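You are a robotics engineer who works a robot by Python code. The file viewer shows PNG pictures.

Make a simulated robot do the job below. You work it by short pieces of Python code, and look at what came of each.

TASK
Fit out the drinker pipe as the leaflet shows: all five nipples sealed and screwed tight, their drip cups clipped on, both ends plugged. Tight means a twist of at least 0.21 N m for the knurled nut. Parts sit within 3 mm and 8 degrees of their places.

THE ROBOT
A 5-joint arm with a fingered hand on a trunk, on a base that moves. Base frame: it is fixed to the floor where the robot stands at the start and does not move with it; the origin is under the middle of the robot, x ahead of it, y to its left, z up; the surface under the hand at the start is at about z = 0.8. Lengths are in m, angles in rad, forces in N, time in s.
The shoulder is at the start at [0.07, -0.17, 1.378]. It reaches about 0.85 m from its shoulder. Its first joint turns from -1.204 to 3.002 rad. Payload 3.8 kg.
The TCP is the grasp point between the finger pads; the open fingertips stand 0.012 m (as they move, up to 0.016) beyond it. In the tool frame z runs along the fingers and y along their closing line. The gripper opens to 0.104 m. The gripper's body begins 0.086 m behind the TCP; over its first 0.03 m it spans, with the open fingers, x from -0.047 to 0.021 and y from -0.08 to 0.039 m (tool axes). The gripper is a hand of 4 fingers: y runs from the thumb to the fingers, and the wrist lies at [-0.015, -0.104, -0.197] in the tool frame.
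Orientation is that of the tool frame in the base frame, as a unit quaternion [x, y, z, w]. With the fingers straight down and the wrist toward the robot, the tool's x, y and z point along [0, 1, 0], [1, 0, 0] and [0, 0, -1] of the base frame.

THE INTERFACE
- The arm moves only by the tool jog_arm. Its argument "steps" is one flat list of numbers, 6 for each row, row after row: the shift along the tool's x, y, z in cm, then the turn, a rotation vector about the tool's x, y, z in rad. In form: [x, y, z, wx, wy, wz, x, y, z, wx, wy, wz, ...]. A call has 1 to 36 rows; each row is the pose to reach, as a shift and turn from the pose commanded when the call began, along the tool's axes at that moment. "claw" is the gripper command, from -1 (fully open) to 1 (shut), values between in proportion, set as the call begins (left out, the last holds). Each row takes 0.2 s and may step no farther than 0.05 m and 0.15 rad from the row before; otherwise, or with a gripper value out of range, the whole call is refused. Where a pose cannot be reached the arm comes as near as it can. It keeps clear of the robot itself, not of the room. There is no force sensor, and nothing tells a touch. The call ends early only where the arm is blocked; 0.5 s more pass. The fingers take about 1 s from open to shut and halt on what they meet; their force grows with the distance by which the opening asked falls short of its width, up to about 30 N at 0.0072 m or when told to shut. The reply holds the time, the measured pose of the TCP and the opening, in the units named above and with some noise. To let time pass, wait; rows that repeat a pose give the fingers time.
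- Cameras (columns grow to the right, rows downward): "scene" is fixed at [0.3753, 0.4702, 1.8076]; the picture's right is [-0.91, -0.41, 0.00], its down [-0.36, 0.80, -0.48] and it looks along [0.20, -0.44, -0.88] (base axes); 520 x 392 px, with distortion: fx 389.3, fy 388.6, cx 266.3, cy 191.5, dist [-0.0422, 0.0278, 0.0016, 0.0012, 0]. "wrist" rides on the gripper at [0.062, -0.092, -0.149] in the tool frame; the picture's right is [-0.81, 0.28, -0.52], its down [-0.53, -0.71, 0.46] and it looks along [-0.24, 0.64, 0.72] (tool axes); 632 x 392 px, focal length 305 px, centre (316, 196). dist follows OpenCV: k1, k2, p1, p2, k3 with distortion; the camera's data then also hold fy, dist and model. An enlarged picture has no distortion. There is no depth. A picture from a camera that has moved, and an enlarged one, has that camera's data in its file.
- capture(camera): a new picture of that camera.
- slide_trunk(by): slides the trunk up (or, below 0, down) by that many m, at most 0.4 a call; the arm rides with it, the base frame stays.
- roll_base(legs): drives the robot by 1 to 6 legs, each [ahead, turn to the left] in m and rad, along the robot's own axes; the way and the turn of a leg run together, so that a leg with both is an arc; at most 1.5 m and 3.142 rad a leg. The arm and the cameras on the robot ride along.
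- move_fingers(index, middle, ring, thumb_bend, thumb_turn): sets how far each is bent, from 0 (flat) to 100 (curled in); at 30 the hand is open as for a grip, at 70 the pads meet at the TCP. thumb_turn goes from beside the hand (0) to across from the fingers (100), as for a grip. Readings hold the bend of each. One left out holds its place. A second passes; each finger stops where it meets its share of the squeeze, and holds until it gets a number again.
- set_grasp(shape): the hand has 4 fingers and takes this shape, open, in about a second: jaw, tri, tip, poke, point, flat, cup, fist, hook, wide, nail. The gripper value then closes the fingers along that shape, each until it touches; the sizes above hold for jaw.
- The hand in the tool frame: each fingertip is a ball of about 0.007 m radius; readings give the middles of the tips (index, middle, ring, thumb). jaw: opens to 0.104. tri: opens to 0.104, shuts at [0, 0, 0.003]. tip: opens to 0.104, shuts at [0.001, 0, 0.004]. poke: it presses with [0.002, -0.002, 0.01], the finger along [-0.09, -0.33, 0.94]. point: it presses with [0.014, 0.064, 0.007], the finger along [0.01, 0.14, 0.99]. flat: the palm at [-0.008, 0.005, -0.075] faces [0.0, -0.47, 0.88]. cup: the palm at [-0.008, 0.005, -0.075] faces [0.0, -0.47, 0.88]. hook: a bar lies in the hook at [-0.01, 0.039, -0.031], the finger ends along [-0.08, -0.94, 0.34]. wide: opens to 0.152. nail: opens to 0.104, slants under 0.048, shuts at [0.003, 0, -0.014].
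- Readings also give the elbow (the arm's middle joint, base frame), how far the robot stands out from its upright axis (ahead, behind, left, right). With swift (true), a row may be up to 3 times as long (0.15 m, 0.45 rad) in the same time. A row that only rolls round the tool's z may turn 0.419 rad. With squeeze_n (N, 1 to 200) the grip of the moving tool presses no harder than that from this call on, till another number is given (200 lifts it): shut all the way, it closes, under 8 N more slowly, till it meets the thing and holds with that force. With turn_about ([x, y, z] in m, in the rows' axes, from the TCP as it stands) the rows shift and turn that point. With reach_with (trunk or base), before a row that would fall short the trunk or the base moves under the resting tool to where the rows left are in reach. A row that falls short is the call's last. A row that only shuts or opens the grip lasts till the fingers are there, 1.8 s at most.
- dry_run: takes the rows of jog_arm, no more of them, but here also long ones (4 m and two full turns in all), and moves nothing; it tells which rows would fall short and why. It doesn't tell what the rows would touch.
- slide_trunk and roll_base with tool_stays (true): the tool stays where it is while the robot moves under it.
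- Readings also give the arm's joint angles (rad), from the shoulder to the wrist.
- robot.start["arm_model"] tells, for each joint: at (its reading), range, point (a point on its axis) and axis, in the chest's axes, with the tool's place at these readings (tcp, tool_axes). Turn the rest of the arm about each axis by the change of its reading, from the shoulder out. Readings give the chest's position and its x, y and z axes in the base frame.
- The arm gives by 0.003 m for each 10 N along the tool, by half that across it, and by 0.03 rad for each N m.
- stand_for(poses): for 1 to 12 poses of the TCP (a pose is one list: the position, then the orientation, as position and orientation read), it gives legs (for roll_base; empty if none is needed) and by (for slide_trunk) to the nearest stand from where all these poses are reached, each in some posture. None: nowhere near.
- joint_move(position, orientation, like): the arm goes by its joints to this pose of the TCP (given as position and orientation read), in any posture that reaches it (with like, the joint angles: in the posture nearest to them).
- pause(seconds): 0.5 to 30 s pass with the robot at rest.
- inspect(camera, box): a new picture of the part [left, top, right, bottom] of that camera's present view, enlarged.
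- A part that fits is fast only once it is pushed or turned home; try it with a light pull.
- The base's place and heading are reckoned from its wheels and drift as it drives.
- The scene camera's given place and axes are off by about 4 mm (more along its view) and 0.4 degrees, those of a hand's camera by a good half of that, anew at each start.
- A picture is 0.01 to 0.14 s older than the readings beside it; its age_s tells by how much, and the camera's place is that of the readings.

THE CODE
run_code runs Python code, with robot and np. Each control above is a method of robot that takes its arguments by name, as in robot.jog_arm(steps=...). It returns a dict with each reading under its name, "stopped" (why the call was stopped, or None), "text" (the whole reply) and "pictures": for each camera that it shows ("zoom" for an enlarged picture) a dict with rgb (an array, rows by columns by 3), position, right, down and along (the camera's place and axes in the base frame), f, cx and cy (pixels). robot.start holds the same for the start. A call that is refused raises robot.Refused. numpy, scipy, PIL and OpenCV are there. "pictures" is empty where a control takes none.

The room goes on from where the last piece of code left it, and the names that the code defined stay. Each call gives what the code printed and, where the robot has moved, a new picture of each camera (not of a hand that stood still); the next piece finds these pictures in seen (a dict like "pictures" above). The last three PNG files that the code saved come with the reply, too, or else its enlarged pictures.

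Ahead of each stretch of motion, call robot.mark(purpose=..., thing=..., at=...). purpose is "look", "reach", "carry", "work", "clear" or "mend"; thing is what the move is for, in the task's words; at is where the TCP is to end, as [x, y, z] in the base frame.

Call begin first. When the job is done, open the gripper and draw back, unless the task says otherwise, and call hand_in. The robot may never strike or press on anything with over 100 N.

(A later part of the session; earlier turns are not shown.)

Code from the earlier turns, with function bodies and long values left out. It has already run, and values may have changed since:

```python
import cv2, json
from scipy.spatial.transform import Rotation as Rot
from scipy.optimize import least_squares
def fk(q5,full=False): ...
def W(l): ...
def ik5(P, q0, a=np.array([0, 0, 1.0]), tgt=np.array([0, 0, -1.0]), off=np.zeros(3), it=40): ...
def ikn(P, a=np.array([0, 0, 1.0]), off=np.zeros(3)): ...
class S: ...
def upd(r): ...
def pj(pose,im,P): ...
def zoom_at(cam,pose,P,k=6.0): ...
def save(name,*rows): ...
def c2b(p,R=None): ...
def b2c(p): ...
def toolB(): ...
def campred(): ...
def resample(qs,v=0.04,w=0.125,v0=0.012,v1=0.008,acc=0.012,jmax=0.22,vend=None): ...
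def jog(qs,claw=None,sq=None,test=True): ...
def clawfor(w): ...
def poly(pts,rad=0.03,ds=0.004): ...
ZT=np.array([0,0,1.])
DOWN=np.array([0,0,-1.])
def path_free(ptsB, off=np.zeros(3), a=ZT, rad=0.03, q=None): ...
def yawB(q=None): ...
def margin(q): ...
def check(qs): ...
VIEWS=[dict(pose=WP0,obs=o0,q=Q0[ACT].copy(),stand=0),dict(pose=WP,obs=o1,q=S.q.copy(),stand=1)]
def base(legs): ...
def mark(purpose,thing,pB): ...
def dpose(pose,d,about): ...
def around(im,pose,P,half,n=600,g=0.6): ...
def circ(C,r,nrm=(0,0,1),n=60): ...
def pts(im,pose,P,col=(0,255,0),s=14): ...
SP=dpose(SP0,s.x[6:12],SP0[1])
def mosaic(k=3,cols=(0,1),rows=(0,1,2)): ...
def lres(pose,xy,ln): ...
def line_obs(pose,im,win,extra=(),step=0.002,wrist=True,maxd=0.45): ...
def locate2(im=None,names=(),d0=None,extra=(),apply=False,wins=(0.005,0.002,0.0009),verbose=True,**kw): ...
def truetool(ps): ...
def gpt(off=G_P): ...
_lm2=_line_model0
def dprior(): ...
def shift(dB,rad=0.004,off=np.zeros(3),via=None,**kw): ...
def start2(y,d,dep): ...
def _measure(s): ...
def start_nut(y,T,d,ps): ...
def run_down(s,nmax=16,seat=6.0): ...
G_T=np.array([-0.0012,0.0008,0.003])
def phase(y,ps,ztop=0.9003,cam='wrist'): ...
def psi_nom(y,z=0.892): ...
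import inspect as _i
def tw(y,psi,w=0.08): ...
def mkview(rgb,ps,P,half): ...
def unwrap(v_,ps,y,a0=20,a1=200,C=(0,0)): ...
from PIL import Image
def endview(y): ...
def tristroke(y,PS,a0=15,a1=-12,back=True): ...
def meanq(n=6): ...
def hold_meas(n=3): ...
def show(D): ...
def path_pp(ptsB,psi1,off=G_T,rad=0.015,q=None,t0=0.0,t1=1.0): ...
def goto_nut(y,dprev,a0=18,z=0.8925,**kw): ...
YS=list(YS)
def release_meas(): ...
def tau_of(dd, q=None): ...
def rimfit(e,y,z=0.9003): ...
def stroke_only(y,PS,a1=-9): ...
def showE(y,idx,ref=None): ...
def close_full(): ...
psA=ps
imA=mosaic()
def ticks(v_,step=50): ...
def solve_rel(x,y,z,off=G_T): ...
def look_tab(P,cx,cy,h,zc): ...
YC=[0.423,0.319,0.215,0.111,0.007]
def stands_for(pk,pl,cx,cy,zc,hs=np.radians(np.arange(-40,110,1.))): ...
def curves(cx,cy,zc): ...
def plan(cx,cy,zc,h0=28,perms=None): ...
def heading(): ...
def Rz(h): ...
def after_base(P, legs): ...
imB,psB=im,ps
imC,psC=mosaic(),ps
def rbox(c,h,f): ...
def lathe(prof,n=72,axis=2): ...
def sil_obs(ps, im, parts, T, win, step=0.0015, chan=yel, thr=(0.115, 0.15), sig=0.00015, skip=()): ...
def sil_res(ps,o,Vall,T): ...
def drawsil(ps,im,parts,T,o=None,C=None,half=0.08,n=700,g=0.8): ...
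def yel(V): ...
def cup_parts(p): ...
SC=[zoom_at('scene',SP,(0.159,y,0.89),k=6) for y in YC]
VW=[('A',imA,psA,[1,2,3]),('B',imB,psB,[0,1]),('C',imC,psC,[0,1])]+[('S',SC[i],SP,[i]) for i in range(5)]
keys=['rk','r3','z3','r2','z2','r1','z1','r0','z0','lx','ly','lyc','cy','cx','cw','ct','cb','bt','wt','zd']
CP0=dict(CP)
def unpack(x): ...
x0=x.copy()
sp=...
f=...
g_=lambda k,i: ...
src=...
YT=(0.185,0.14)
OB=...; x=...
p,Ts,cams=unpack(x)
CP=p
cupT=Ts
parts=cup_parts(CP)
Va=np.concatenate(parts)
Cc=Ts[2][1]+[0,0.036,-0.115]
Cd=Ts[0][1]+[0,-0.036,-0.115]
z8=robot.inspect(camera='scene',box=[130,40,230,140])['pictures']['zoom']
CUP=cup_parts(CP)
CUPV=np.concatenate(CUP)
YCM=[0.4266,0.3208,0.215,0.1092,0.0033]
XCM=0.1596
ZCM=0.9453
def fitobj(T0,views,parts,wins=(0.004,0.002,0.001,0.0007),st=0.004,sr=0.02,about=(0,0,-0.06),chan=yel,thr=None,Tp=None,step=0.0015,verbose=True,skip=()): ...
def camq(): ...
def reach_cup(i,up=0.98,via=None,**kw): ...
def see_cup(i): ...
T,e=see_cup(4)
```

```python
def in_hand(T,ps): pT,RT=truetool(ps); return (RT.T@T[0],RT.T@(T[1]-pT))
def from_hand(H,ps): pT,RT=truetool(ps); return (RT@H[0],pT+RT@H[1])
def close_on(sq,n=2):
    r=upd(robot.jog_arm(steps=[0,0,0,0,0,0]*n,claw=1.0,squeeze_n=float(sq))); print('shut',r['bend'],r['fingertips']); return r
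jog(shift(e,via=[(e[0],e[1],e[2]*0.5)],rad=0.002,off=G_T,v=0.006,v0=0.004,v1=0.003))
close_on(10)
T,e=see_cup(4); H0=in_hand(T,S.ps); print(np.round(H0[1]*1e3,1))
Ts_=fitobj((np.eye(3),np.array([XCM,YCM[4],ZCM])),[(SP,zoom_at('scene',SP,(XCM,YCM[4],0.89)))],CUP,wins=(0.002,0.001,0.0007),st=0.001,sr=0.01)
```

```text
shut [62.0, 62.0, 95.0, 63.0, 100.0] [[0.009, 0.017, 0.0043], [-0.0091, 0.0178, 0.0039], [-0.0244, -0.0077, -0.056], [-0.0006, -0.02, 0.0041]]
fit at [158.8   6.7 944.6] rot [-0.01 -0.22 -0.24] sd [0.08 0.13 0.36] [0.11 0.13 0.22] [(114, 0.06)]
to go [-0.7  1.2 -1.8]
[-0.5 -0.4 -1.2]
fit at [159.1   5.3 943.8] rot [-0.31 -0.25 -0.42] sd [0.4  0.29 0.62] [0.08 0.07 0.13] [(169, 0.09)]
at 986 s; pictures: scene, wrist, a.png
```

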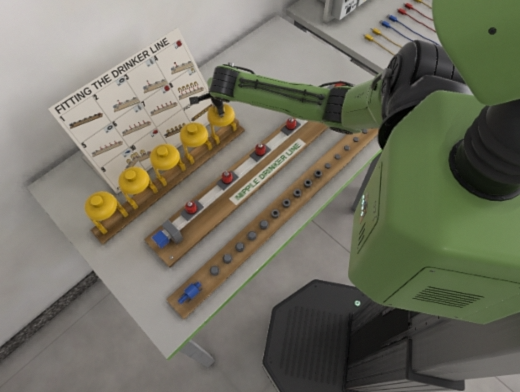

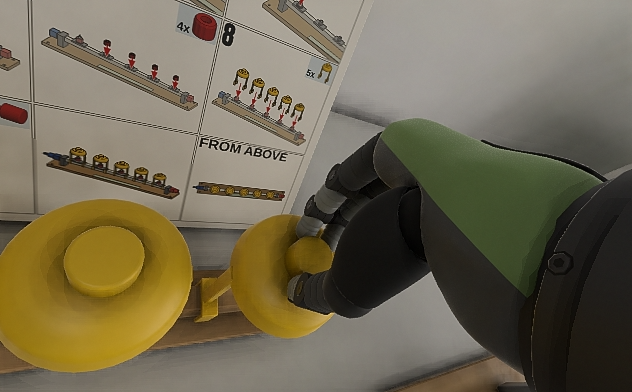

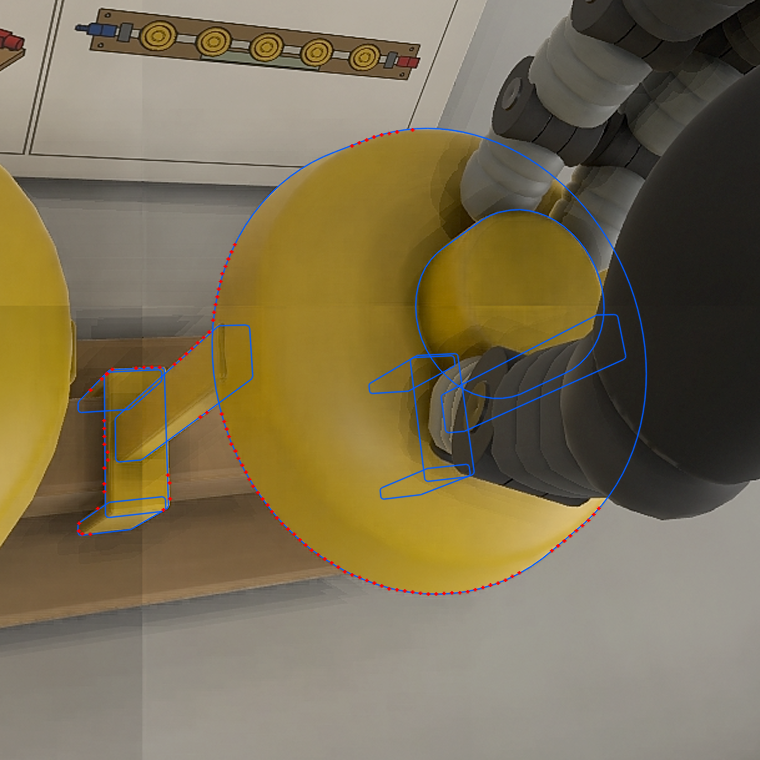

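```python
CB0=np.array([0,0,CP['cb']])
def cupoff(H): return H[1]+H[0]@CB0
def path_axis(ptsB,off,a,tgtB=None,q=None,rad=0.004,ds=0.002,blend=1.0):
    q=(S.q if q is None else q).copy(); p,R=fk(q); P=poly([c2b(p+R@off)]+[np.array(x,float) for x in ptsB],rad,ds)
    d0=R@a; d1=d0 if tgtB is None else S.CB[0].T@np.array(tgtB,float); qs=[q]; s=np.r_[0,np.cumsum(np.linalg.norm(np.diff(P,axis=0),axis=1))]; s/=s[-1]
    for i in range(1,len(P)):
        t=min(1,s[i]/blend); t=t*t*(3-2*t); d=d0*(1-t)+d1*t; d/=np.linalg.norm(d)
        q,e,_=ik5(b2c(P[i]),q,a=a,tgt=d,off=off); assert e<1e-5,('ik',P[i],e); qs.append(q)
    return np.array(qs)
def cup_rot(q,H,h=None):
    R=(S.CB[0] if h is None else Rz(h))@fk(q)[1]@H[0]; return np.degrees(Rot.from_matrix(R).as_rotvec())
def place_heading(H,y,zb=0.862,Rerr=np.eye(3)):
    from scipy.optimize import brentq
    off=cupoff(H); a=-H[0][:,2]
    def g(h):
        q,e,_=ikn(Rz(-h)@(np.array([0,y,zb])-S.CB[1]),a=a,off=off)
        if e>1e-5 or margin(q)<0.02: return np.nan,q
        return cup_rot(q,H,h)[2],q
    hs=np.radians(np.arange(-35,70,5.)); v=np.array([g(h)[0] for h in hs]); k=[i for i in range(len(hs)-1) if v[i]*v[i+1]<=0 and abs(v[i]-v[i+1])<20]
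    assert k,np.round(v,1); i=k[0]; h=brentq(lambda h:g(h)[0],hs[i],hs[i+1],xtol=1e-5); q=g(h)[1]
    return h,q,(v[i+1]-v[i])/5
H=H0; off=cupoff(H); h,qp,sl=place_heading(H,-0.26); print(np.degrees(h),qp,margin(qp),sl)
p0=gpt(off); q1=path_axis([p0+[0,0,0.032]],off,H[0][:,0]); print([np.round(cup_rot(q,H),2).tolist() for q in q1[::4]])
Pc,_,_=after_base((0,-0.26,0.967),[(0,h-heading())]); print(p0,Pc)
q2=path_axis([np.r_[p0[:2],0.967],Pc],off,-H[0][:,2],DOWN,q=q1[-1],rad=0.035,ds=0.004,blend=0.3); print(check(q2),min(q2[:,2]),len(resample(np.r_[q1,q2[1:]])))
```

```text
-17.146452678769872 [ 0.3918  0.1425  1.4503 -1.2202  0.2206] 0.32083060930634166 -0.8478935023406642
[[-0.18, -0.45, -0.08], [-0.56, -0.45, -0.09], [-0.93, -0.45, -0.09], [-1.3, -0.45, -0.09], [-1.67, -0.45, -0.09]]
[0.1583 0.004  0.8143] [0.1266 0.2813 0.967 ]
0.15938358191563062 1.48481800485678 16
at 986 s; pictures: none, as the robot has not moved
```

```python
mark('carry','drip cup',(0,-0.26,0.9735))
jog(resample(np.r_[q1,q2[1:]],v0=0.005,acc=0.004))
def see_held(H,scene=True,sr=0.02,st=0.003,ps=None,name='a.png'):
    ps=ps or camq(); im=mosaic(); T0=from_hand(H,ps)
    T=fitobj(T0,[(ps,im)],CUP,wins=(0.004,0.002,0.001,0.0007),sr=sr,st=st,about=(0,0,-0.006)); Hn=in_hand(T,ps)
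    print('in hand',np.round(Hn[1]*1e3,2),'change',np.round(np.degrees(Rot.from_matrix(Hn[0]@H[0].T).as_rotvec()),2),'clip shift',np.round((cupoff(Hn)-cupoff(H))*1e3,2))
    out=[drawsil(ps,im,CUP,T,S.ob[0],half=0.075,n=650)]; S.im=im; S.ps=ps
    if scene:
        z=zoom_at('scene',SP,T[1]+[0,0,-0.06],k=5)
        try:
            Ts=fitobj(T,[(SP,z)],CUP,wins=(0.005,0.002,0.001,0.0007),st=0.002,sr=0.02); out.append(drawsil(SP,z,CUP,Ts,S.ob[0],half=0.085,n=650)); S.Ts=Ts
        except Exception as ex: print('scene fit failed',ex)
    save(name,out); return Hn,T
H1,T=see_held(H0); print(S.r['fingertips'])
```

```text
fit at [ 129.6  285.3 1097.6] rot [-0.9  -0.04 48.11] sd [0.2  0.18 0.33] [0.26 0.22 0.52] [(61, 0.07)]
in hand [-0.08 -0.11 -1.56] change [ 0.05 -1.17  0.48] clip shift [-2.24  0.16 -0.34]
fit at [ 129.1  282.9 1095.3] rot [-0.66  0.71 48.24] sd [0.65 0.2  0.85] [0.14 0.25 0.18] [(126, 0.08)]
[[0.008, 0.0157, 0.0036], [-0.0079, 0.0156, 0.0045], [-0.0248, -0.0049, -0.0649], [0.0, -0.0191, 0.0031]]
at 991 s; pictures: scene, wrist, a.png
```

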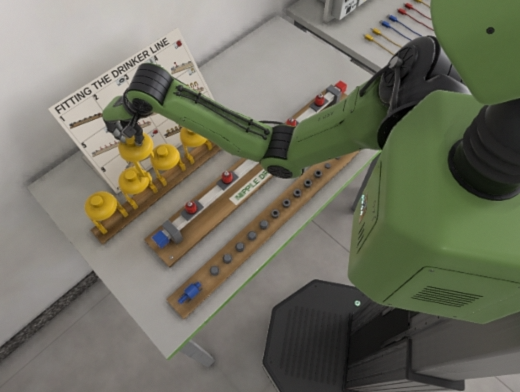

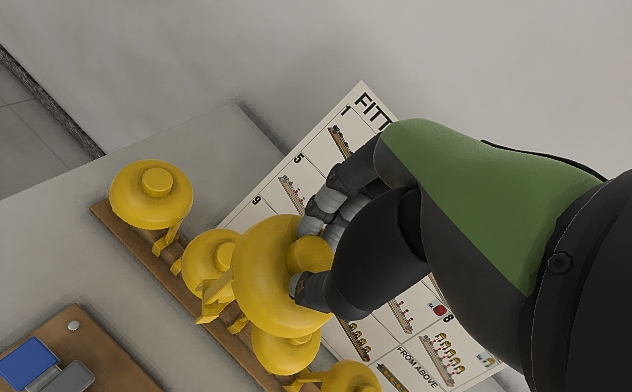

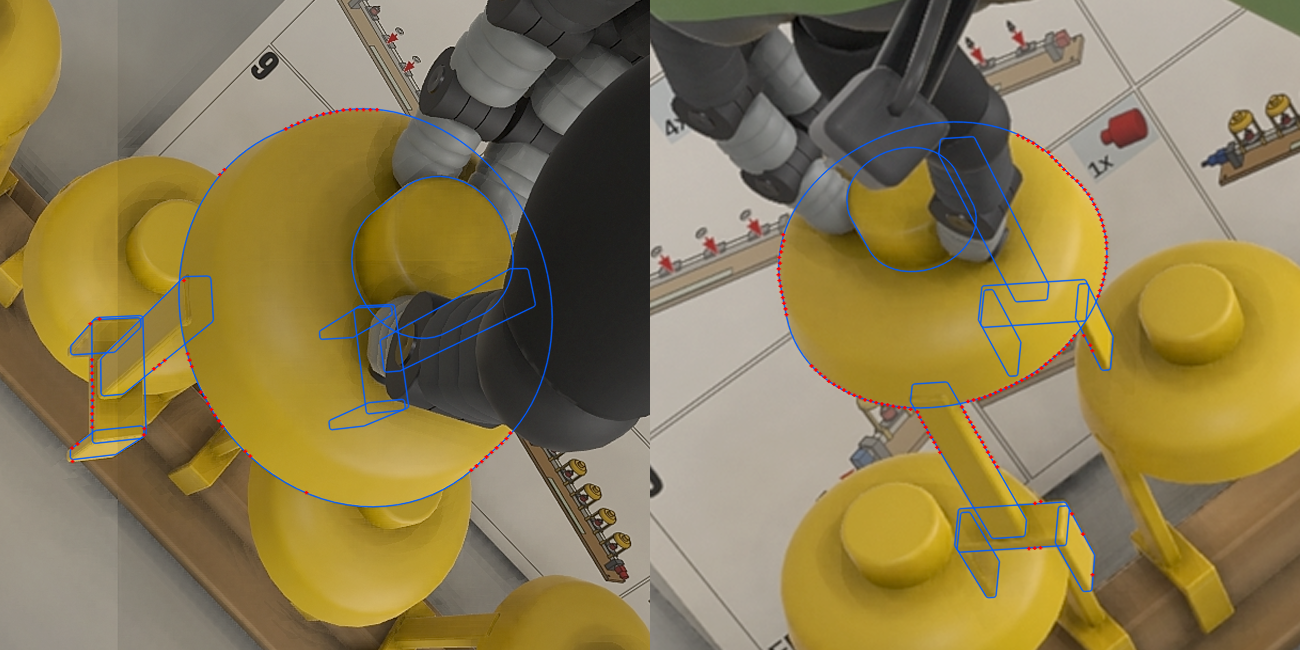

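```python
h,qp,sl=place_heading(H1,-0.26); print(np.degrees(h),sl)
base([(0,h-heading())]); S.zs,S.hs=0.001,0.01
print(gpt(cupoff(H1)))
```

```text
-19.904455230762064 -0.8430264861568746
stand [-0.5134  0.1466  1.4399] heading -0.33095822691622634
[-0.0149 -0.2768  0.9673]
at 994 s; pictures: scene, wrist
```

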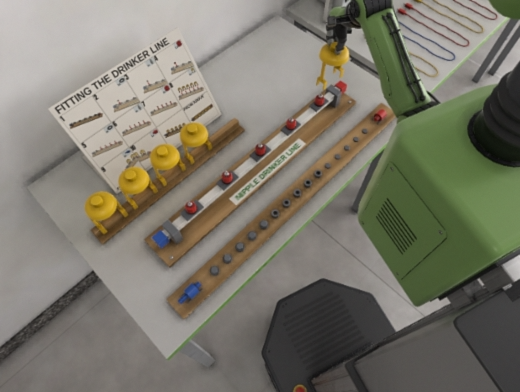

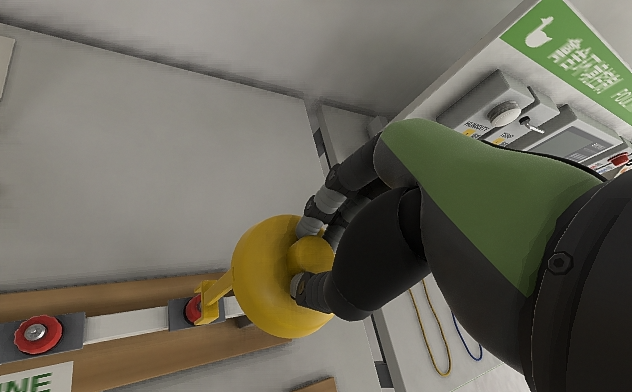

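```python
FULLW=dict(f=304.7,cx=316.,cy=196.)
def polys_of(parts,T,ps,grow=3):
    out=[]
    for v in parts:
        u=pj(ps,FULLW,v@T[0].T+T[1]); u=np.concatenate([u+np.array(o_)*grow for o_ in ((1,1),(1,-1),(-1,1),(-1,-1))]); out.append(cv2.convexHull(u.astype(np.float32))[:,0])
    return out
PLACED=[]
def loc_held(H,wins=(0.006,0.003,0.0015,0.0009),d0=None,parts=None,verbose=True):
    ps0=camq(); ex=polys_of(parts or CUP,from_hand(H,ps0),ps0,4)
    im=mosaic(); d,ps=locate2(im=im,d0=dprior() if d0 is None else d0,extra=ex,wins=wins,verbose=verbose); return d,ps,im
print('prior',np.round(dprior()[:3]*1e3,1),np.round(np.degrees(dprior()[3:]),2))
d,ps,im=loc_held(H1,wins=(0.008,0.004,0.002,0.0009))
H2,T=see_held(H1,ps=ps)
v_=dict(im); v_['rgb']=im['rgb'].copy()
for y in YS[3:]: pts(v_,ps,circ((0,y,0.9003),0.01245),s=16)
for ln,xy in VIEWS[-1]['lobs']:
    for x_ in xy: cv2.circle(v_['rgb'],(int(x_[0]*v_['f']+v_['cx']),int(x_[1]*v_['f']+v_['cy'])),1,(255,0,255),-1)
Image.fromarray(v_['rgb'][600:,:1100]).save('b.png')
```

```text
prior [ 3.7  0.2 -0.4] [ 0.26 -0.07  0.08]
locate2 dt [ 4.35 -3.53 -0.47] rot [ 0.3  -0.15  0.15] sd [0.45 0.43 0.55]
    pipe_nb:0.06(52) pipe_ft:-0.05(30) pl_ft:-0.18(3) pl_ft:-0.14(5) pl_nb:-0.38(24) pl_ft:-0.25(6) pl_nb:-0.39(14) pl_endt:0.10(8) lab_f:-0.17(26) lab_r:0.11(12) pl_endb:-0.33(8) pl_endb:-0.00(7) {}
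fit at [  -8.9 -279.1 1096.5] rot [ 0.38  1.02 -3.34] sd [0.11 0.15 0.39] [0.11 0.17 0.32] [(102, 0.05)]
in hand [-0.83  0.39 -1.29] change [ 0.97  0.62 -0.66] clip shift [ 0.66 -1.69  0.28]
fit at [  -8.7 -278.7 1096.2] rot [ 0.54  1.02 -3.08] sd [0.52 0.82 0.92] [0.07 0.06 0.08] [(253, 0.1)]
at 994 s; pictures: a.png, b.png
```

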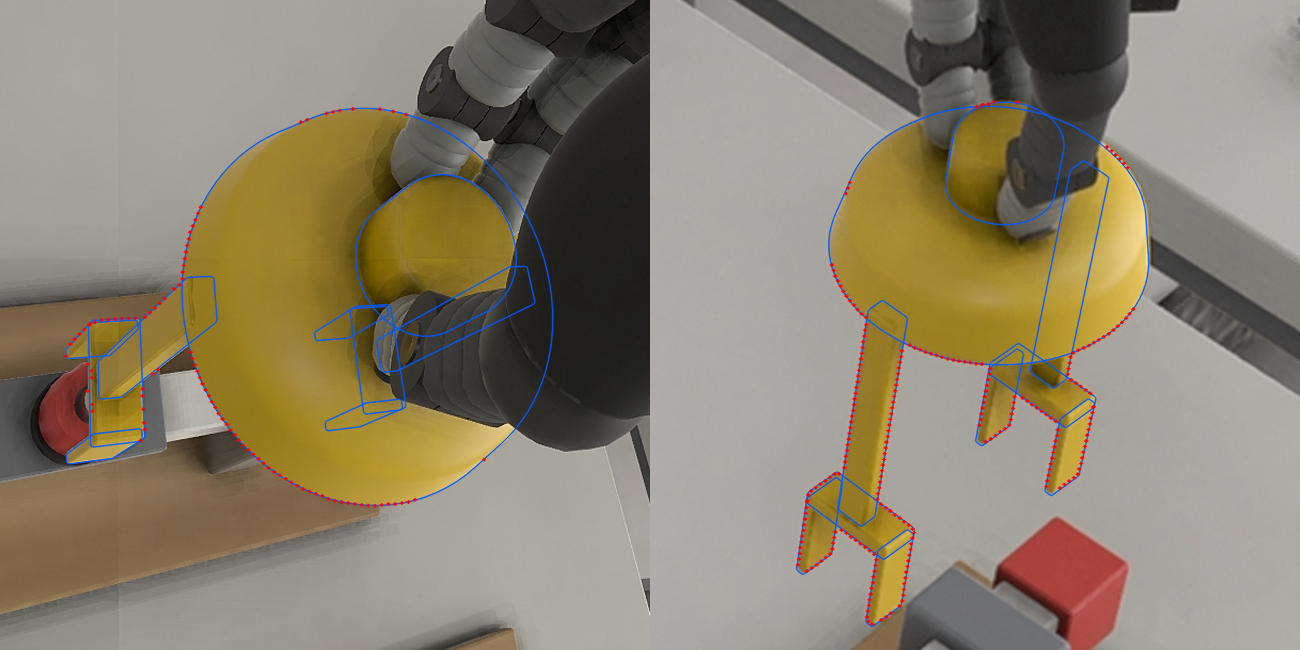

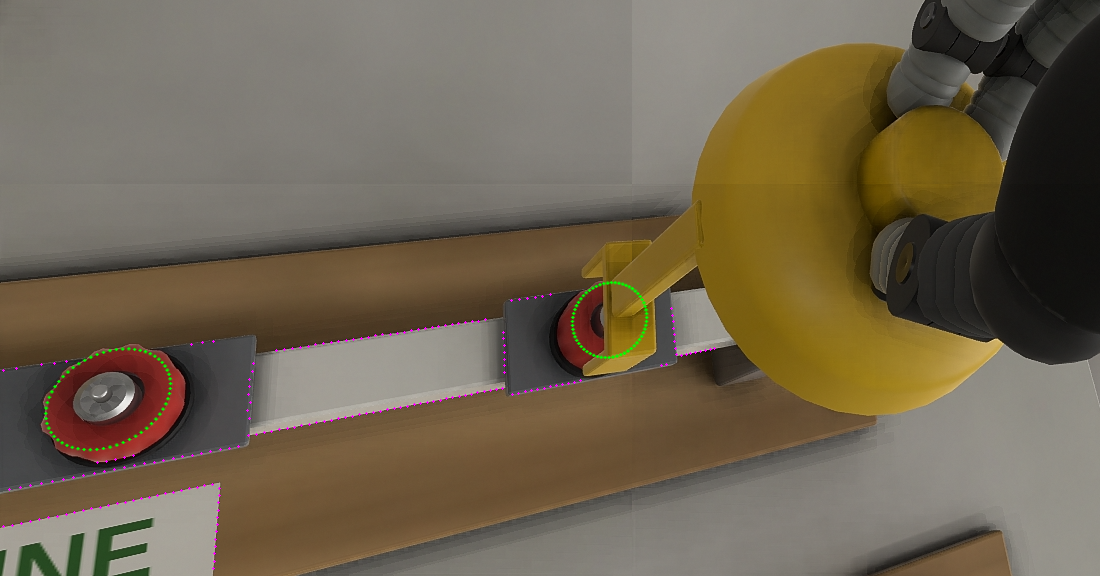

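```python
def fix_stand(d):
    # take the part of d that the joint readings do not explain into the stand (shift and heading)
    dp=dprior(); e=d-dp; about=toolB()[0]; Rh=Rz(e[5])
    S.CB=(Rh@S.CB[0],about+Rh@(S.CB[1]-about)+np.r_[e[:2],0]); print('stand',np.round(S.CB[1],4),round(np.degrees(heading()),2))
def see_both(H,ps,im,name='a.png',st=0.003,sr=0.02,wins=(0.003,0.0015,0.0007),half=0.075,C=None):
    T0=from_hand(H,ps); z=zoom_at('scene',SP,T0[1]+[0,0,-0.07],k=6)
    Tw=fitobj(T0,[(ps,im)],CUP,wins=wins,sr=sr,st=st,about=(0,0,-0.006),verbose=False); Ts=fitobj(Tw,[(SP,z)],CUP,wins=wins,st=0.001,sr=sr,verbose=False)
    T=fitobj(Tw,[(ps,im),(SP,z)],CUP,wins=wins[1:],sr=sr,st=st,about=(0,0,-0.006),Tp=T0); Hn=in_hand(T,ps)
    for n_,t in (('wrist',Tw),('scene',Ts),('both',T)): print('  ',n_,'clips at',np.round((t[1]+t[0]@CB0)*1e3,2),'rot',np.round(np.degrees(Rot.from_matrix(t[0]).as_rotvec()),2))
    print('in hand',np.round(Hn[1]*1e3,2),'change',np.round(np.degrees(Rot.from_matrix(Hn[0]@H[0].T).as_rotvec()),2),'clip shift',np.round((cupoff(Hn)-cupoff(H))*1e3,2))
    save(name,[drawsil(ps,im,CUP,T,S.ob[0],half=half,n=650,C=C),drawsil(SP,z,CUP,T,S.ob[1],half=half,n=650,C=C)]); S.z=z; return Hn,T
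H2,T=see_both(H2,ps,im)
fix_stand(d)
def rot_err(ps): pT,RT=truetool(ps); return RT@toolB()[1].T
Re=rot_err(ps); print('rot err',np.round(np.degrees(Rot.from_matrix(Re).as_rotvec()),2))
Hc=(toolB()[1].T@T[0],H2[1])   # in-hand pose as the commanded tool sees it
for zb in (0.878,0.870,0.858,0.845):
    q,e_,_=ikn(b2c((0,-0.26,zb)),a=-Hc[0][:,2],off=cupoff(Hc)); print(zb,np.round(cup_rot(q,Hc),2))
print(np.degrees(place_heading(Hc,-0.26)[0]))
```

```text
fit at [  -8.6 -279.2 1095.7] rot [ 0.52  0.98 -3.17] sd [0.08 0.1  0.14] [0.07 0.05 0.07] [(99, 0.19), (261, 0.11)]
   wrist clips at [ -11.16 -278.16  966.57] rot [ 0.41  0.99 -3.28]
   scene clips at [ -10.92 -277.75  966.05] rot [ 0.49  1.01 -3.15]
   both clips at [ -10.78 -278.    965.79] rot [ 0.52  0.98 -3.17]
in hand [-0.73  0.73 -0.5 ] change [ 0.04  0.14 -0.17] clip shift [0.41 0.25 0.8 ]
stand [-0.5133  0.1422  1.4399] -18.89
rot err [ 0.3  -0.15  0.08]
0.878 [-0.   -0.    2.38]
0.87 [-0.   -0.    2.49]
0.858 [-0.   -0.    2.65]
0.845 [-0.   -0.    2.82]
-15.611187418554728
at 994 s; pictures: a.png
```

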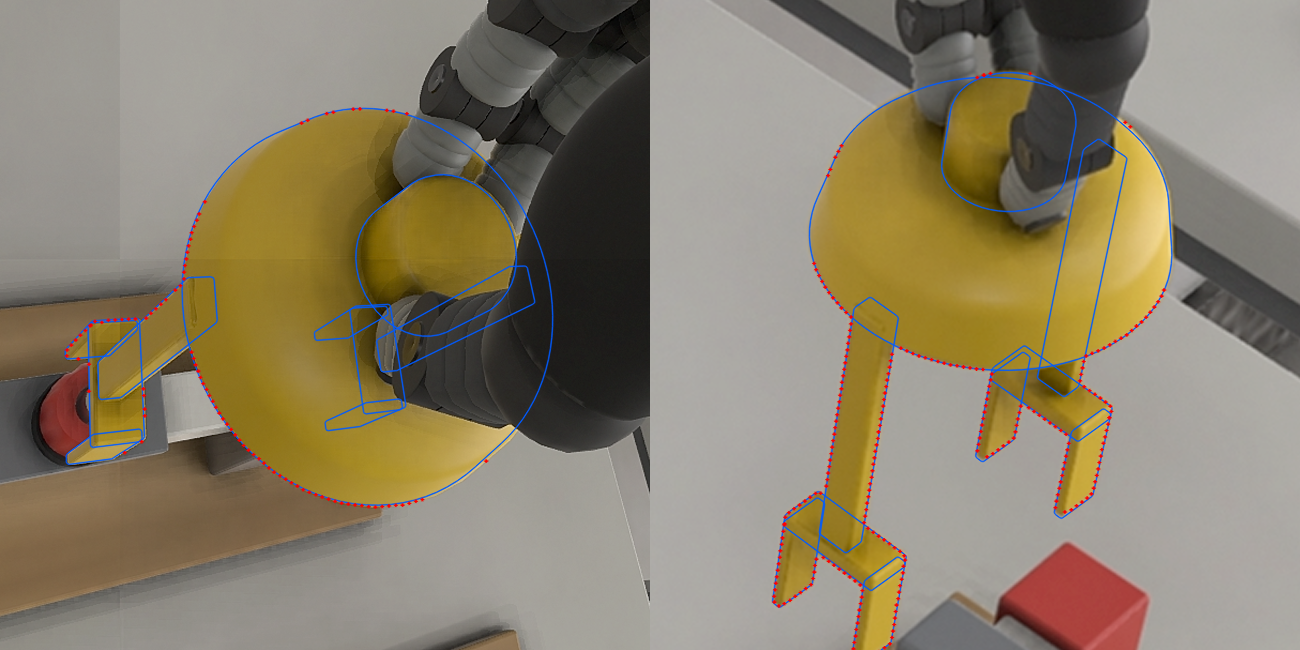

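```python
def cmd_view(T):
    # the true object pose as an offset of the commanded tool
    p,R=toolB(); return (R.T@T[0],R.T@(T[1]-p))
def cup_to(T,y,zb,via=None,**kw):
    Hc=cmd_view(T); off=cupoff(Hc); P=np.array([0,y,zb])
    qs=path_axis((via or [])+[P],off,Hc[0][:,0],(1,0,0),rad=0.015,blend=0.7); check(qs); print('end rot',np.round(cup_rot(qs[-1],Hc),2)); jog(resample(qs,**kw)); return Hc
Hc=cup_to(T,-0.26,0.8795,via=[(0,-0.26,0.935)],v=0.025,vend=(0.008,0.005))
d,ps,im=loc_held(H2,wins=(0.003,0.0015,0.0009))
H3,T=see_both(H2,ps,im,half=0.06,C=np.array([0,-0.26,0.89]))
```

```text
end rot [ 1.17 -0.    0.  ]
locate2 dt [ 3.94  1.22 -0.22] rot [ 0.25 -0.1   0.26] sd [0.34 0.42 0.86]
    pipe_nb:0.10(30) pipe_ft:-0.09(26) pl_ft:-0.09(3) pl_ft:-0.12(6) pl_nb:-0.45(25) pl_nb:-0.36(13) lab_f:-0.21(27) lab_r:-0.01(11) {}
fit at [  -0.1 -261.8 1009.6] rot [ 1.32 -0.77 -0.56] sd [0.09 0.1  0.17] [0.07 0.05 0.08] [(96, 0.11), (197, 0.13)]
   wrist clips at [   1.21 -259.47  880.7 ] rot [ 0.88 -0.74 -0.84]
   scene clips at [   1.32 -258.21  880.32] rot [ 1.33 -0.73 -0.57]
   both clips at [   1.62 -258.79  879.73] rot [ 1.32 -0.77 -0.56]
in hand [-0.85  0.34 -0.52] change [-0.6   0.58  0.73] clip shift [ 1.21  0.99 -0.02]
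at 996 s; pictures: scene, wrist, a.png
```

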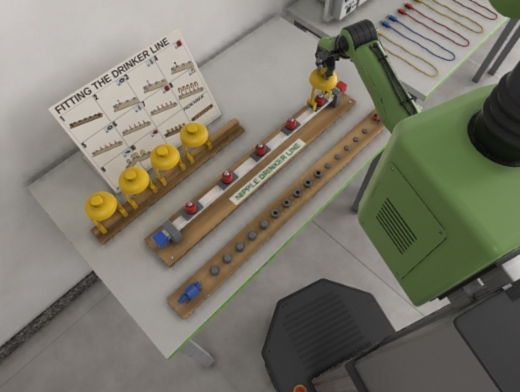

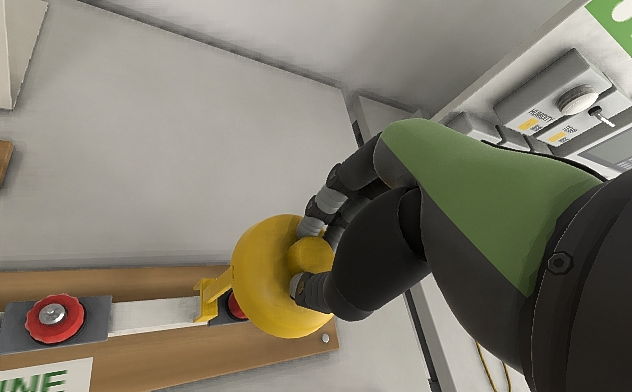

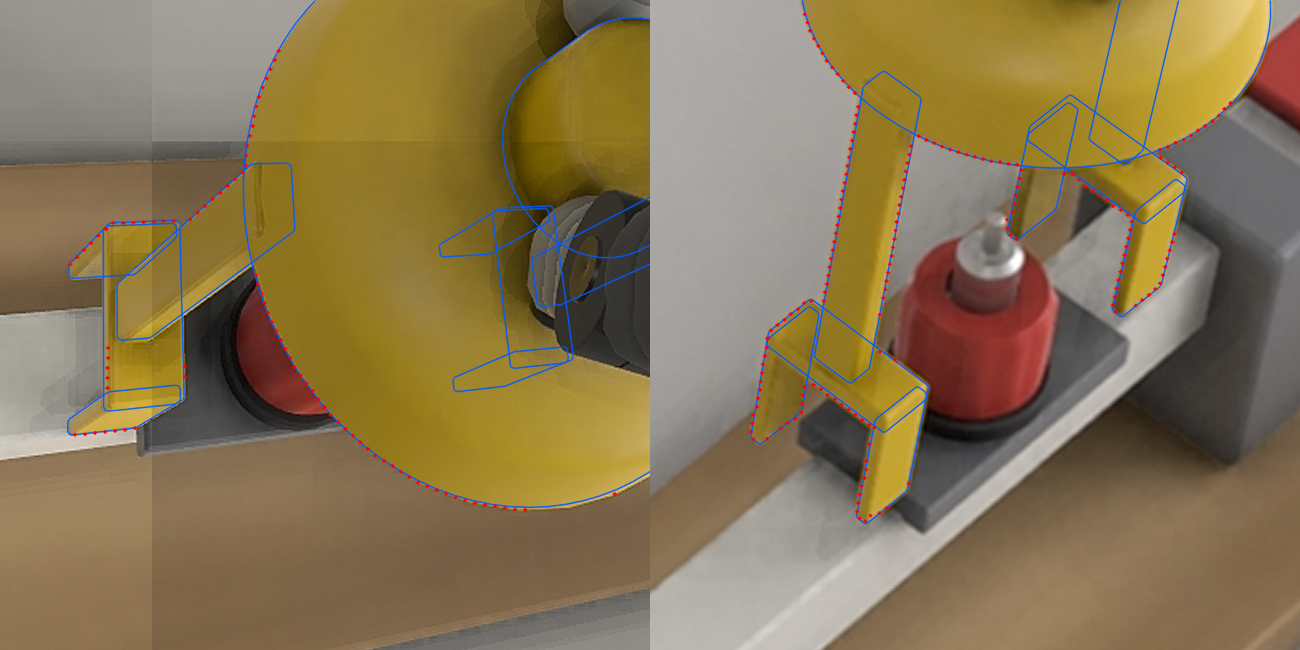

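```python
_lm2_old=_lm2
def _lm2(cam):
    L_=_lm2_old(cam); Y=np.array([0,1.,0])
    for y in YS:
        for s in (1,-1):
            ye=y+s*0.0284
            if 0<=s*(cam[1]-ye)<=0.0046: L_.append(('pl_endt',(-0.013,ye,0.8742),(0.004,ye,0.8742),0.0008,s*Y,1))
    return L_
NUTP=lathe([(0.0155,0.875),(0.0145,0.901),(0.006,0.919)],24)
def occl(lobs,ps,solids,grow=0.001):
    hs=[]
    for V in solids:
        dd=(V-ps[1])@ps[0]
        if dd[:,2].min()<0.02: continue
        hs.append((cv2.convexHull((dd[:,:2]/dd[:,2:]*1000).astype(np.float32)),grow/dd[:,2].mean()*1000))
    out=[]
    for ln,xy in lobs:
        ok=np.array([all(cv2.pointPolygonTest(h,(float(a*1000),float(b*1000)),True)<-g for h,g in hs) for a,b in xy])
        if ok.sum()>=3: out.append((ln,xy[ok]))
    return out
def joint_fit(T0,ps0,im,z,parts,chan=yel,thr=None,wins=(0.0015,0.0008),about=(0,0,-0.1),static=(),name='a.png',half=0.06,C=None,step=0.0015,n=650):
    # object pose, hand camera pose and a small shift of the scene picture, all at once
    Va=np.concatenate(parts); ab=np.array(about,float); c=T0[1]+T0[0]@ab; pose=campred(); tb=toolB()[0]; dp=dprior()
    R_=ps0[0]@pose[0].T; d0=np.r_[ps0[1]-tb-R_@(pose[1]-tb),Rot.from_matrix(R_).as_rotvec()]
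    def mk(x):
        R=Rot.from_rotvec(x[3:6]).as_matrix()@T0[0]
        return (R,c+x[:3]-R@ab),dpose(pose,x[6:12],tb),(SP[0],SP[1]+SP[0][:,0]*x[12]+SP[0][:,1]*x[13])
    x=np.r_[np.zeros(6),d0,0,0]
    fixed=[NUTP+[0,y,0] for y in YS]+[v@Tp[0].T+Tp[1] for Tp in PLACED for v in CUP]
    for win in wins:
        T,pw,psn=mk(x); sol=fixed+[v@T[0].T+T[1] for v in parts]
        ow=sil_obs(pw,im,parts,T,win,step=step,chan=chan,thr=thr or YT); lw=occl(line_obs(pw,im,win),pw,sol)
        os_=sil_obs(psn,z,parts,T,win,step=step,chan=chan,thr=thr or YT,sig=0.0003) if z is not None else None; ls=occl(line_obs(psn,z,win,wrist=False),psn,sol) if z is not None else []
        st_=[(Ts,o) for Ts in static for o in [sil_obs(pw,im,CUP,Ts,win,thr=YT)] if o is not None and len(o['t'])>5]
        rb=lambda r:np.sign(r)*np.sqrt(np.log1p(r*r))
        def f(x):
            T,pw,psn=mk(x); r=[]
            if ow is not None: r.append(rb(sil_res(pw,ow,Va,T)/0.0002)*0.5)
            if os_ is not None: r.append(rb(sil_res(psn,os_,Va,T)/0.0002)*0.4)
            r+=[rb(sil_res(pw,o,CUPV,Ts)/0.0002)*0.25 for Ts,o in st_]
            r+=[rb(lres(pw,xy,ln)/0.0003)/max(1,np.sqrt(len(xy)/8)) for ln,xy in lw]+[rb(lres(psn,xy,ln)/0.0003)/max(1,np.sqrt(len(xy)/8)) for ln,xy in ls]
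            return np.r_[np.concatenate(r),x[:6]/np.r_[0.003,0.003,0.003,0.03,0.03,0.03],(x[6:12]-dp)/np.r_[0.004,0.004,S.zs,0.002,0.002,S.hs],x[12:]/0.0005]
        s=least_squares(f,x,x_scale=1e-3); x=s.x
    T,pw,psn=mk(x); sd=np.sqrt(np.diag(np.linalg.inv(s.jac.T@s.jac))); med=lambda r:round(float(np.median(np.abs(r)))*1e3,2)
    print('joint: sd',np.round(sd[:3]*1e3,2),np.round(np.degrees(sd[3:6]),2),'cam d',np.round(x[6:9]*1e3,2),np.round(np.degrees(x[9:12]),2),'scene shift',np.round(x[12:]*1e3,2),
      'res',[(len(o['t']),med(sil_res(p_,o,Va,T))) for p_,o in ((pw,ow),(psn,os_)) if o is not None and len(o['t'])],[(sum(len(xy) for _,xy in l),med(np.concatenate([lres(p_,xy,ln) for ln,xy in l]))) for p_,l in ((pw,lw),(psn,ls)) if l])
    out=[]
    for p_,i_,o,l in ((pw,im,ow,lw),(psn,z,os_,ls)):
        if i_ is None: continue
        oo=dict(xy=np.concatenate(([o['xy']] if o is not None else [])+[xy for _,xy in l]+[np.zeros((0,2))])); out.append(drawsil(p_,i_,parts,T,oo,C=c if C is None else C,half=half,n=n))
    save(name,out); return T,pw,x[6:12]
def cup_report(T,y):
    b=T[1]+T[0]@CB0-[0,y,0]; print('clips at',np.round(b*1e3,2),'rot',np.round(np.degrees(Rot.from_matrix(T[0]).as_rotvec()),2),'knob top',np.round((T[1]-[0,y,0])*1e3,2))
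T,ps,d=joint_fit(T,ps,im,zoom_at('scene',SP,(0,-0.25,0.905),k=5),CUP,C=np.array([0,-0.24,0.89]),half=0.075); cup_report(T,-0.26); H3=in_hand(T,ps)
print(S.r['fingertips'],S.r['bend'])
```

```text
joint: sd [0.16 0.22 0.32] [0.09 0.08 0.12] cam d [ 4.3   1.53 -0.81] [ 0.18 -0.01  0.21] scene shift [-0.09 -0.1 ] res [(100, 0.05), (184, 0.13)] [(152, 0.07), (234, 0.06)]
clips at [  1.57   1.43 880.1 ] rot [ 1.21 -0.75 -0.58] knob top [  -0.14   -1.3  1009.98]
[[0.0084, 0.0151, 0.0039], [-0.0089, 0.0153, 0.0034], [-0.0253, -0.0037, -0.0652], [-0.001, -0.0184, 0.0033]] [64.0, 63.0, 100.0, 62.0, 100.0]
at 996 s; pictures: a.png
```

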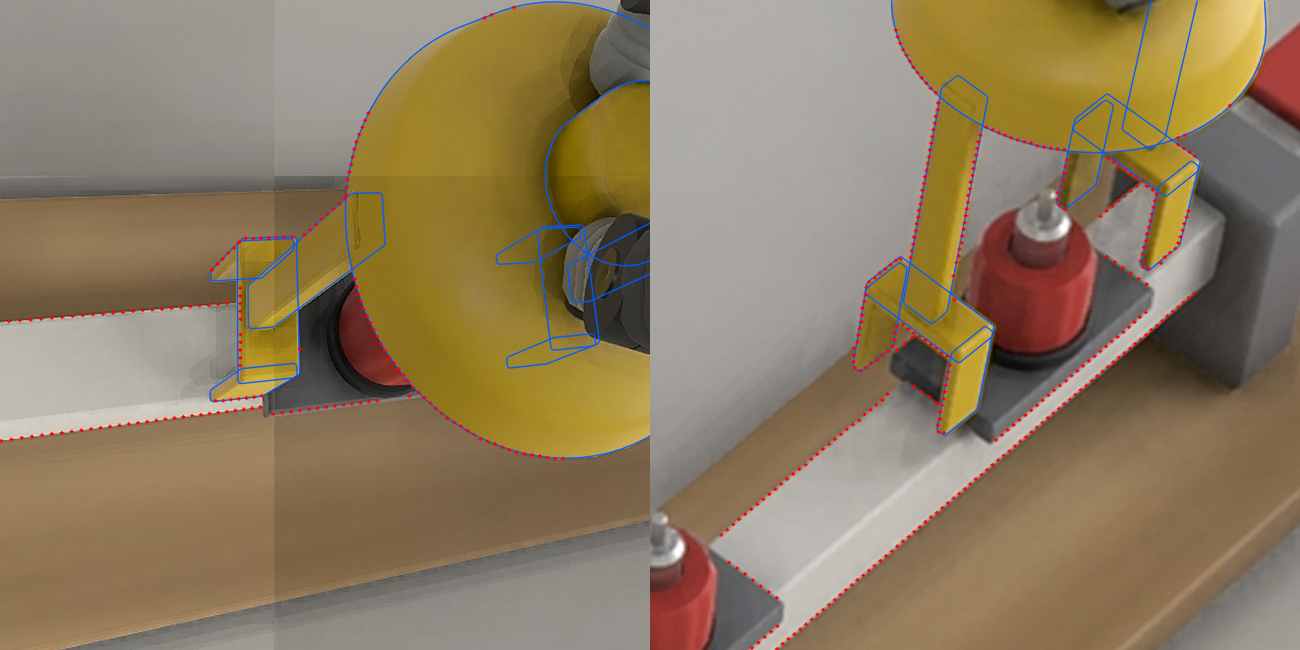

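```python
def cup_see(H,y,name='a.png',pre=True):
    ps0=dpose(campred(),S.dl+dprior()-S.dpl,toolB()[0]); im=mosaic(); T0=from_hand(H,ps0)
    if pre: T0=fitobj(T0,[(ps0,im)],CUP,wins=(0.003,0.0015),sr=0.02,st=0.003,about=(0,0,-0.006),verbose=False)
    T,ps,d=joint_fit(T0,ps0,im,zoom_at('scene',SP,(0,y+0.01,0.905),k=5),CUP,C=np.array([0,y+0.015,0.89]),half=0.07,name=name,wins=(0.002,0.0012,0.0008))
    S.dl,S.dpl=d.copy(),dprior(); Hn=in_hand(T,ps); cup_report(T,y); S.ps=ps; S.im=im
    print('in hand',np.round(Hn[1]*1e3,2),'change',np.round(np.degrees(Rot.from_matrix(Hn[0]@H[0].T).as_rotvec()),2)); return Hn,T
S.dl,S.dpl=d.copy(),dprior()
Hc=cup_to(T,-0.26,0.8775,v=0.002,v0=0.002,v1=0.002,w=0.02)
H4,T=cup_see(H3,-0.26)
```

```text
end rot [ 0.99 -0.    0.  ]
joint: sd [0.17 0.25 0.35] [0.1  0.08 0.12] cam d [3.32 1.07 0.08] [ 0.19 -0.12 -0.25] scene shift [-0.11 -0.09] res [(97, 0.05), (172, 0.12)] [(146, 0.12), (232, 0.06)]
clips at [  1.27  -0.52 878.22] rot [ 1.03 -1.18  1.48] knob top [  -1.37   -2.89 1008.1 ]
in hand [-1.22 -0.3  -1.23] change [-0.88  0.56 -1.94]
at 1000 s; pictures: scene, wrist, a.png
```

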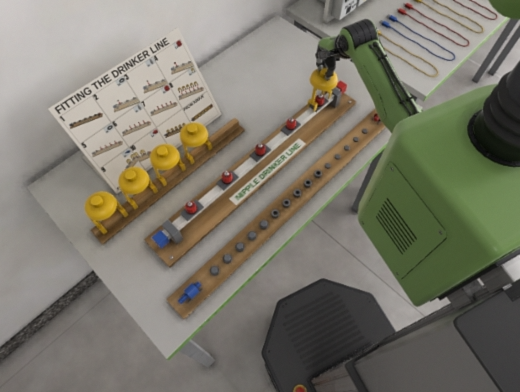

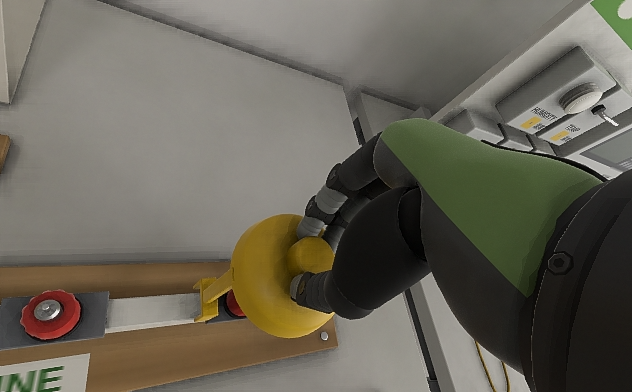

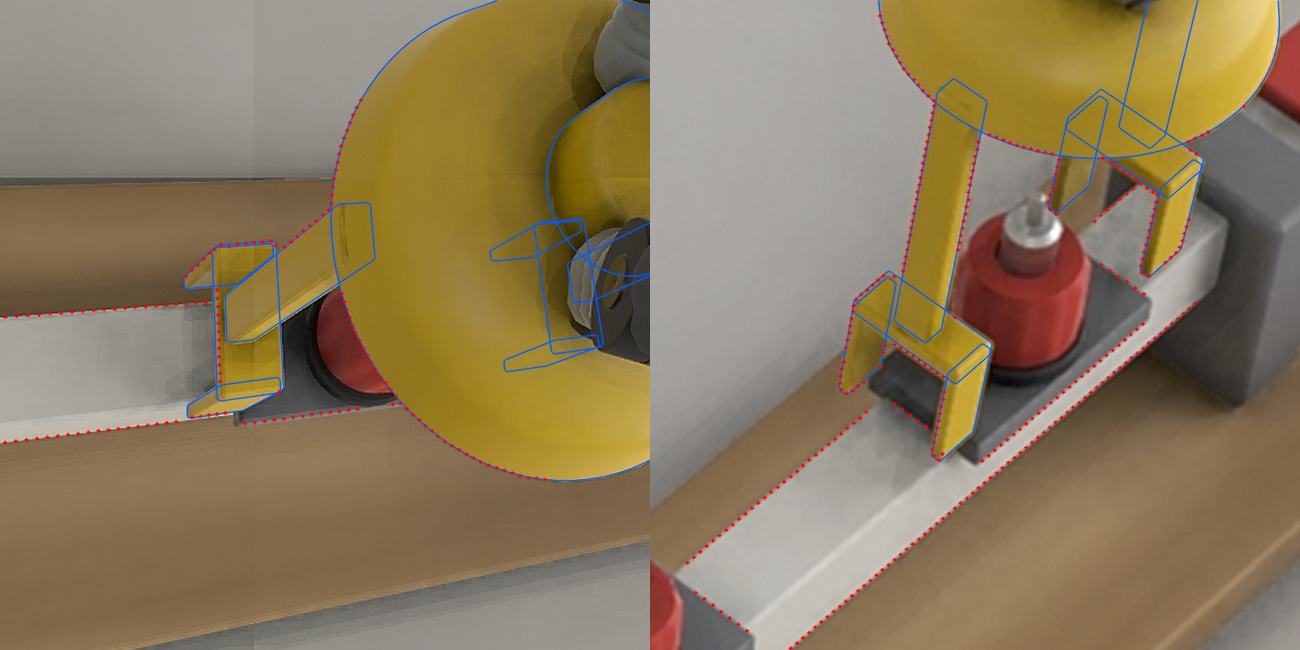

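```python
for l in S.log[-8:]: print(l['time'],l['grip_width'],l['bend'],np.round(np.array(l['fingertips'])[[0,1,3]]*1e3,1).tolist())
import sys
print([ (i,l['time'],l['grip_width'],l['bend']) for i,l in enumerate(S.log[100:120])])
```

```text
979.9 0.0432 [54.0, 54.0, 95.0, 53.0, 100.0] [[9.2, 28.3, 4.0], [-7.6, 28.4, 3.5], [-1.4, -29.4, 3.2]]
983.3 0.0442 [53.0, 54.0, 95.0, 52.0, 100.0] [[8.6, 28.5, 3.3], [-8.7, 29.1, 4.2], [-1.4, -29.4, 3.2]]
984.4 0.0443 [53.0, 53.0, 95.0, 52.0, 100.0] [[8.6, 28.5, 3.3], [-7.6, 29.5, 3.9], [-1.4, -29.4, 3.2]]
985.7 0.0187 [62.0, 62.0, 95.0, 63.0, 100.0] [[9.0, 17.0, 4.3], [-9.1, 17.8, 3.9], [-0.6, -20.0, 4.1]]
990.5 0.0196 [63.0, 63.0, 100.0, 62.0, 100.0] [[8.0, 15.7, 3.6], [-7.9, 15.6, 4.5], [0.0, -19.1, 3.1]]
993.9 0.0189 [63.0, 63.0, 100.0, 62.0, 100.0] [[8.0, 15.7, 3.6], [-8.9, 15.3, 3.4], [-1.0, -18.4, 3.3]]
995.5 0.0197 [64.0, 63.0, 100.0, 62.0, 100.0] [[8.4, 15.1, 3.9], [-8.9, 15.3, 3.4], [-1.0, -18.4, 3.3]]
999.7 0.0181 [64.0, 63.0, 100.0, 64.0, 100.0] [[8.7, 14.8, 2.7], [-8.9, 15.3, 3.4], [-1.1, -19.1, 2.9]]
[(0, 242.6, 0.022, [65.0, 61.0, 100.0, 61.0, 100.0]), (1, 243.6, 0.0209, [64.0, 61.0, 100.0, 61.0, 100.0]), (2, 244.8, 0.0213, [64.0, 61.0, 100.0, 61.0, 100.0]), (3, 246.3, 0.0402, [55.0, 54.0, 95.0, 55.0, 100.0]), (4, 249.1, 0.0279, [58.0, 59.0, 95.0, 59.0, 100.0]), (5, 250.3, 0.0258, [60.0, 60.0, 95.0, 60.0, 100.0]), (6, 251.0, 0.0214, [62.0, 63.0, 96.0, 62.0, 100.0]), (7, 252.1, 0.0003, [69.0, 69.0, 95.0, 68.0, 100.0]), (8, 255.4, 0.0015, [70.0, 69.0, 100.0, 69.0, 100.0]), (9, 256.5, 0.0015, [70.0, 69.0, 100.0, 69.0, 100.0]), (10, 258.2, 0.0009, [70.0, 70.0, 100.0, 69.0, 100.0]), (11, 259.1, 0.0153, [64.0, 65.0, 100.0, 63.0, 100.0]), (12, 262.6, 0.0309, [59.0, 59.0, 95.0, 58.0, 100.0]), (13, 263.8, 0.0238, [60.0, 60.0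, 95.0, 61.0, 100.0]), (14, 265.5, 0.0039, [70.0, 67.0, 99.0, 67.0, 100.0]), (15, 268.0, 0.0013, [70.0, 69.0, 100.0, 68.0, 100.0]), (16, 271.0, 0.0021, [70.0, 69.0, 100.0, 68.0, 100.0]), (17, 272.3, 0.0034, [70.0, 69.0, 100.0, 68.0, 100.0]), (18, 273.0, 0.0065, [70.0, 67.0, 100.0, 66.0, 100.0]), (19, 275.7, 0.0296, [59.0, 59.0, 95.0, 59.0, 100.0])]
at 1000 s; pictures: none, as the robot has not moved
```

```python
def cup_in(T,y,z1,zc=0.877,n0=1,step=0.004,**kw):
    Hc=cmd_view(T); off=cupoff(Hc); a=Hc[0][:,0]; q=S.q.copy(); X=S.CB[0].T@np.array([1.,0,0])
    def sol(P,q): q,e,_=ik5(b2c(P),q,a=a,tgt=X,off=off); assert e<1e-5; return q
    rows=[]; zb=(T[1]+T[0]@CB0)[2]
    if zc is not None:
        q1=sol((0,y,zc),q); rows+=[q+(q1-q)*t for t in np.linspace(0,1,n0+1)[1:]]; q=q1; zb=zc
    for z in np.linspace(zb,z1,int(np.ceil((zb-z1)/step-1e-6))+1)[1:]:
        tx=np.radians(cup_rot(q,Hc)[0]); q=sol((0,y+tx*max(0,0.8725-z),z),q); rows.append(q)
    print('end rot',np.round(cup_rot(q,Hc),2),len(rows),'rows'); jog(rows,**kw)
cup_in(T,-0.26,0.866,n0=2)
H5,T=cup_see(H4,-0.26); print('prior',np.round(dprior()[:3]*1e3,1))
```

```text
end rot [ 2.4 -0.   0. ] 5 rows
joint: sd [0.15 0.24 0.33] [0.12 0.09 0.13] cam d [4.61 0.52 2.87] [ 0.03 -0.3   0.05] scene shift [-0.08 -0.11] res [(105, 0.07), (172, 0.16)] [(140, 0.08), (223, 0.06)]
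clips at [  1.32   0.07 868.94] rot [ 2.37  0.15 -1.5 ] knob top [  1.6   -5.31 998.75]
in hand [-0.76 -0.2  -1.33] change [ 0.34 -0.02  1.81]
prior [ 5.6 -0.8  2.8]
at 1001 s; pictures: scene, wrist, a.png
```

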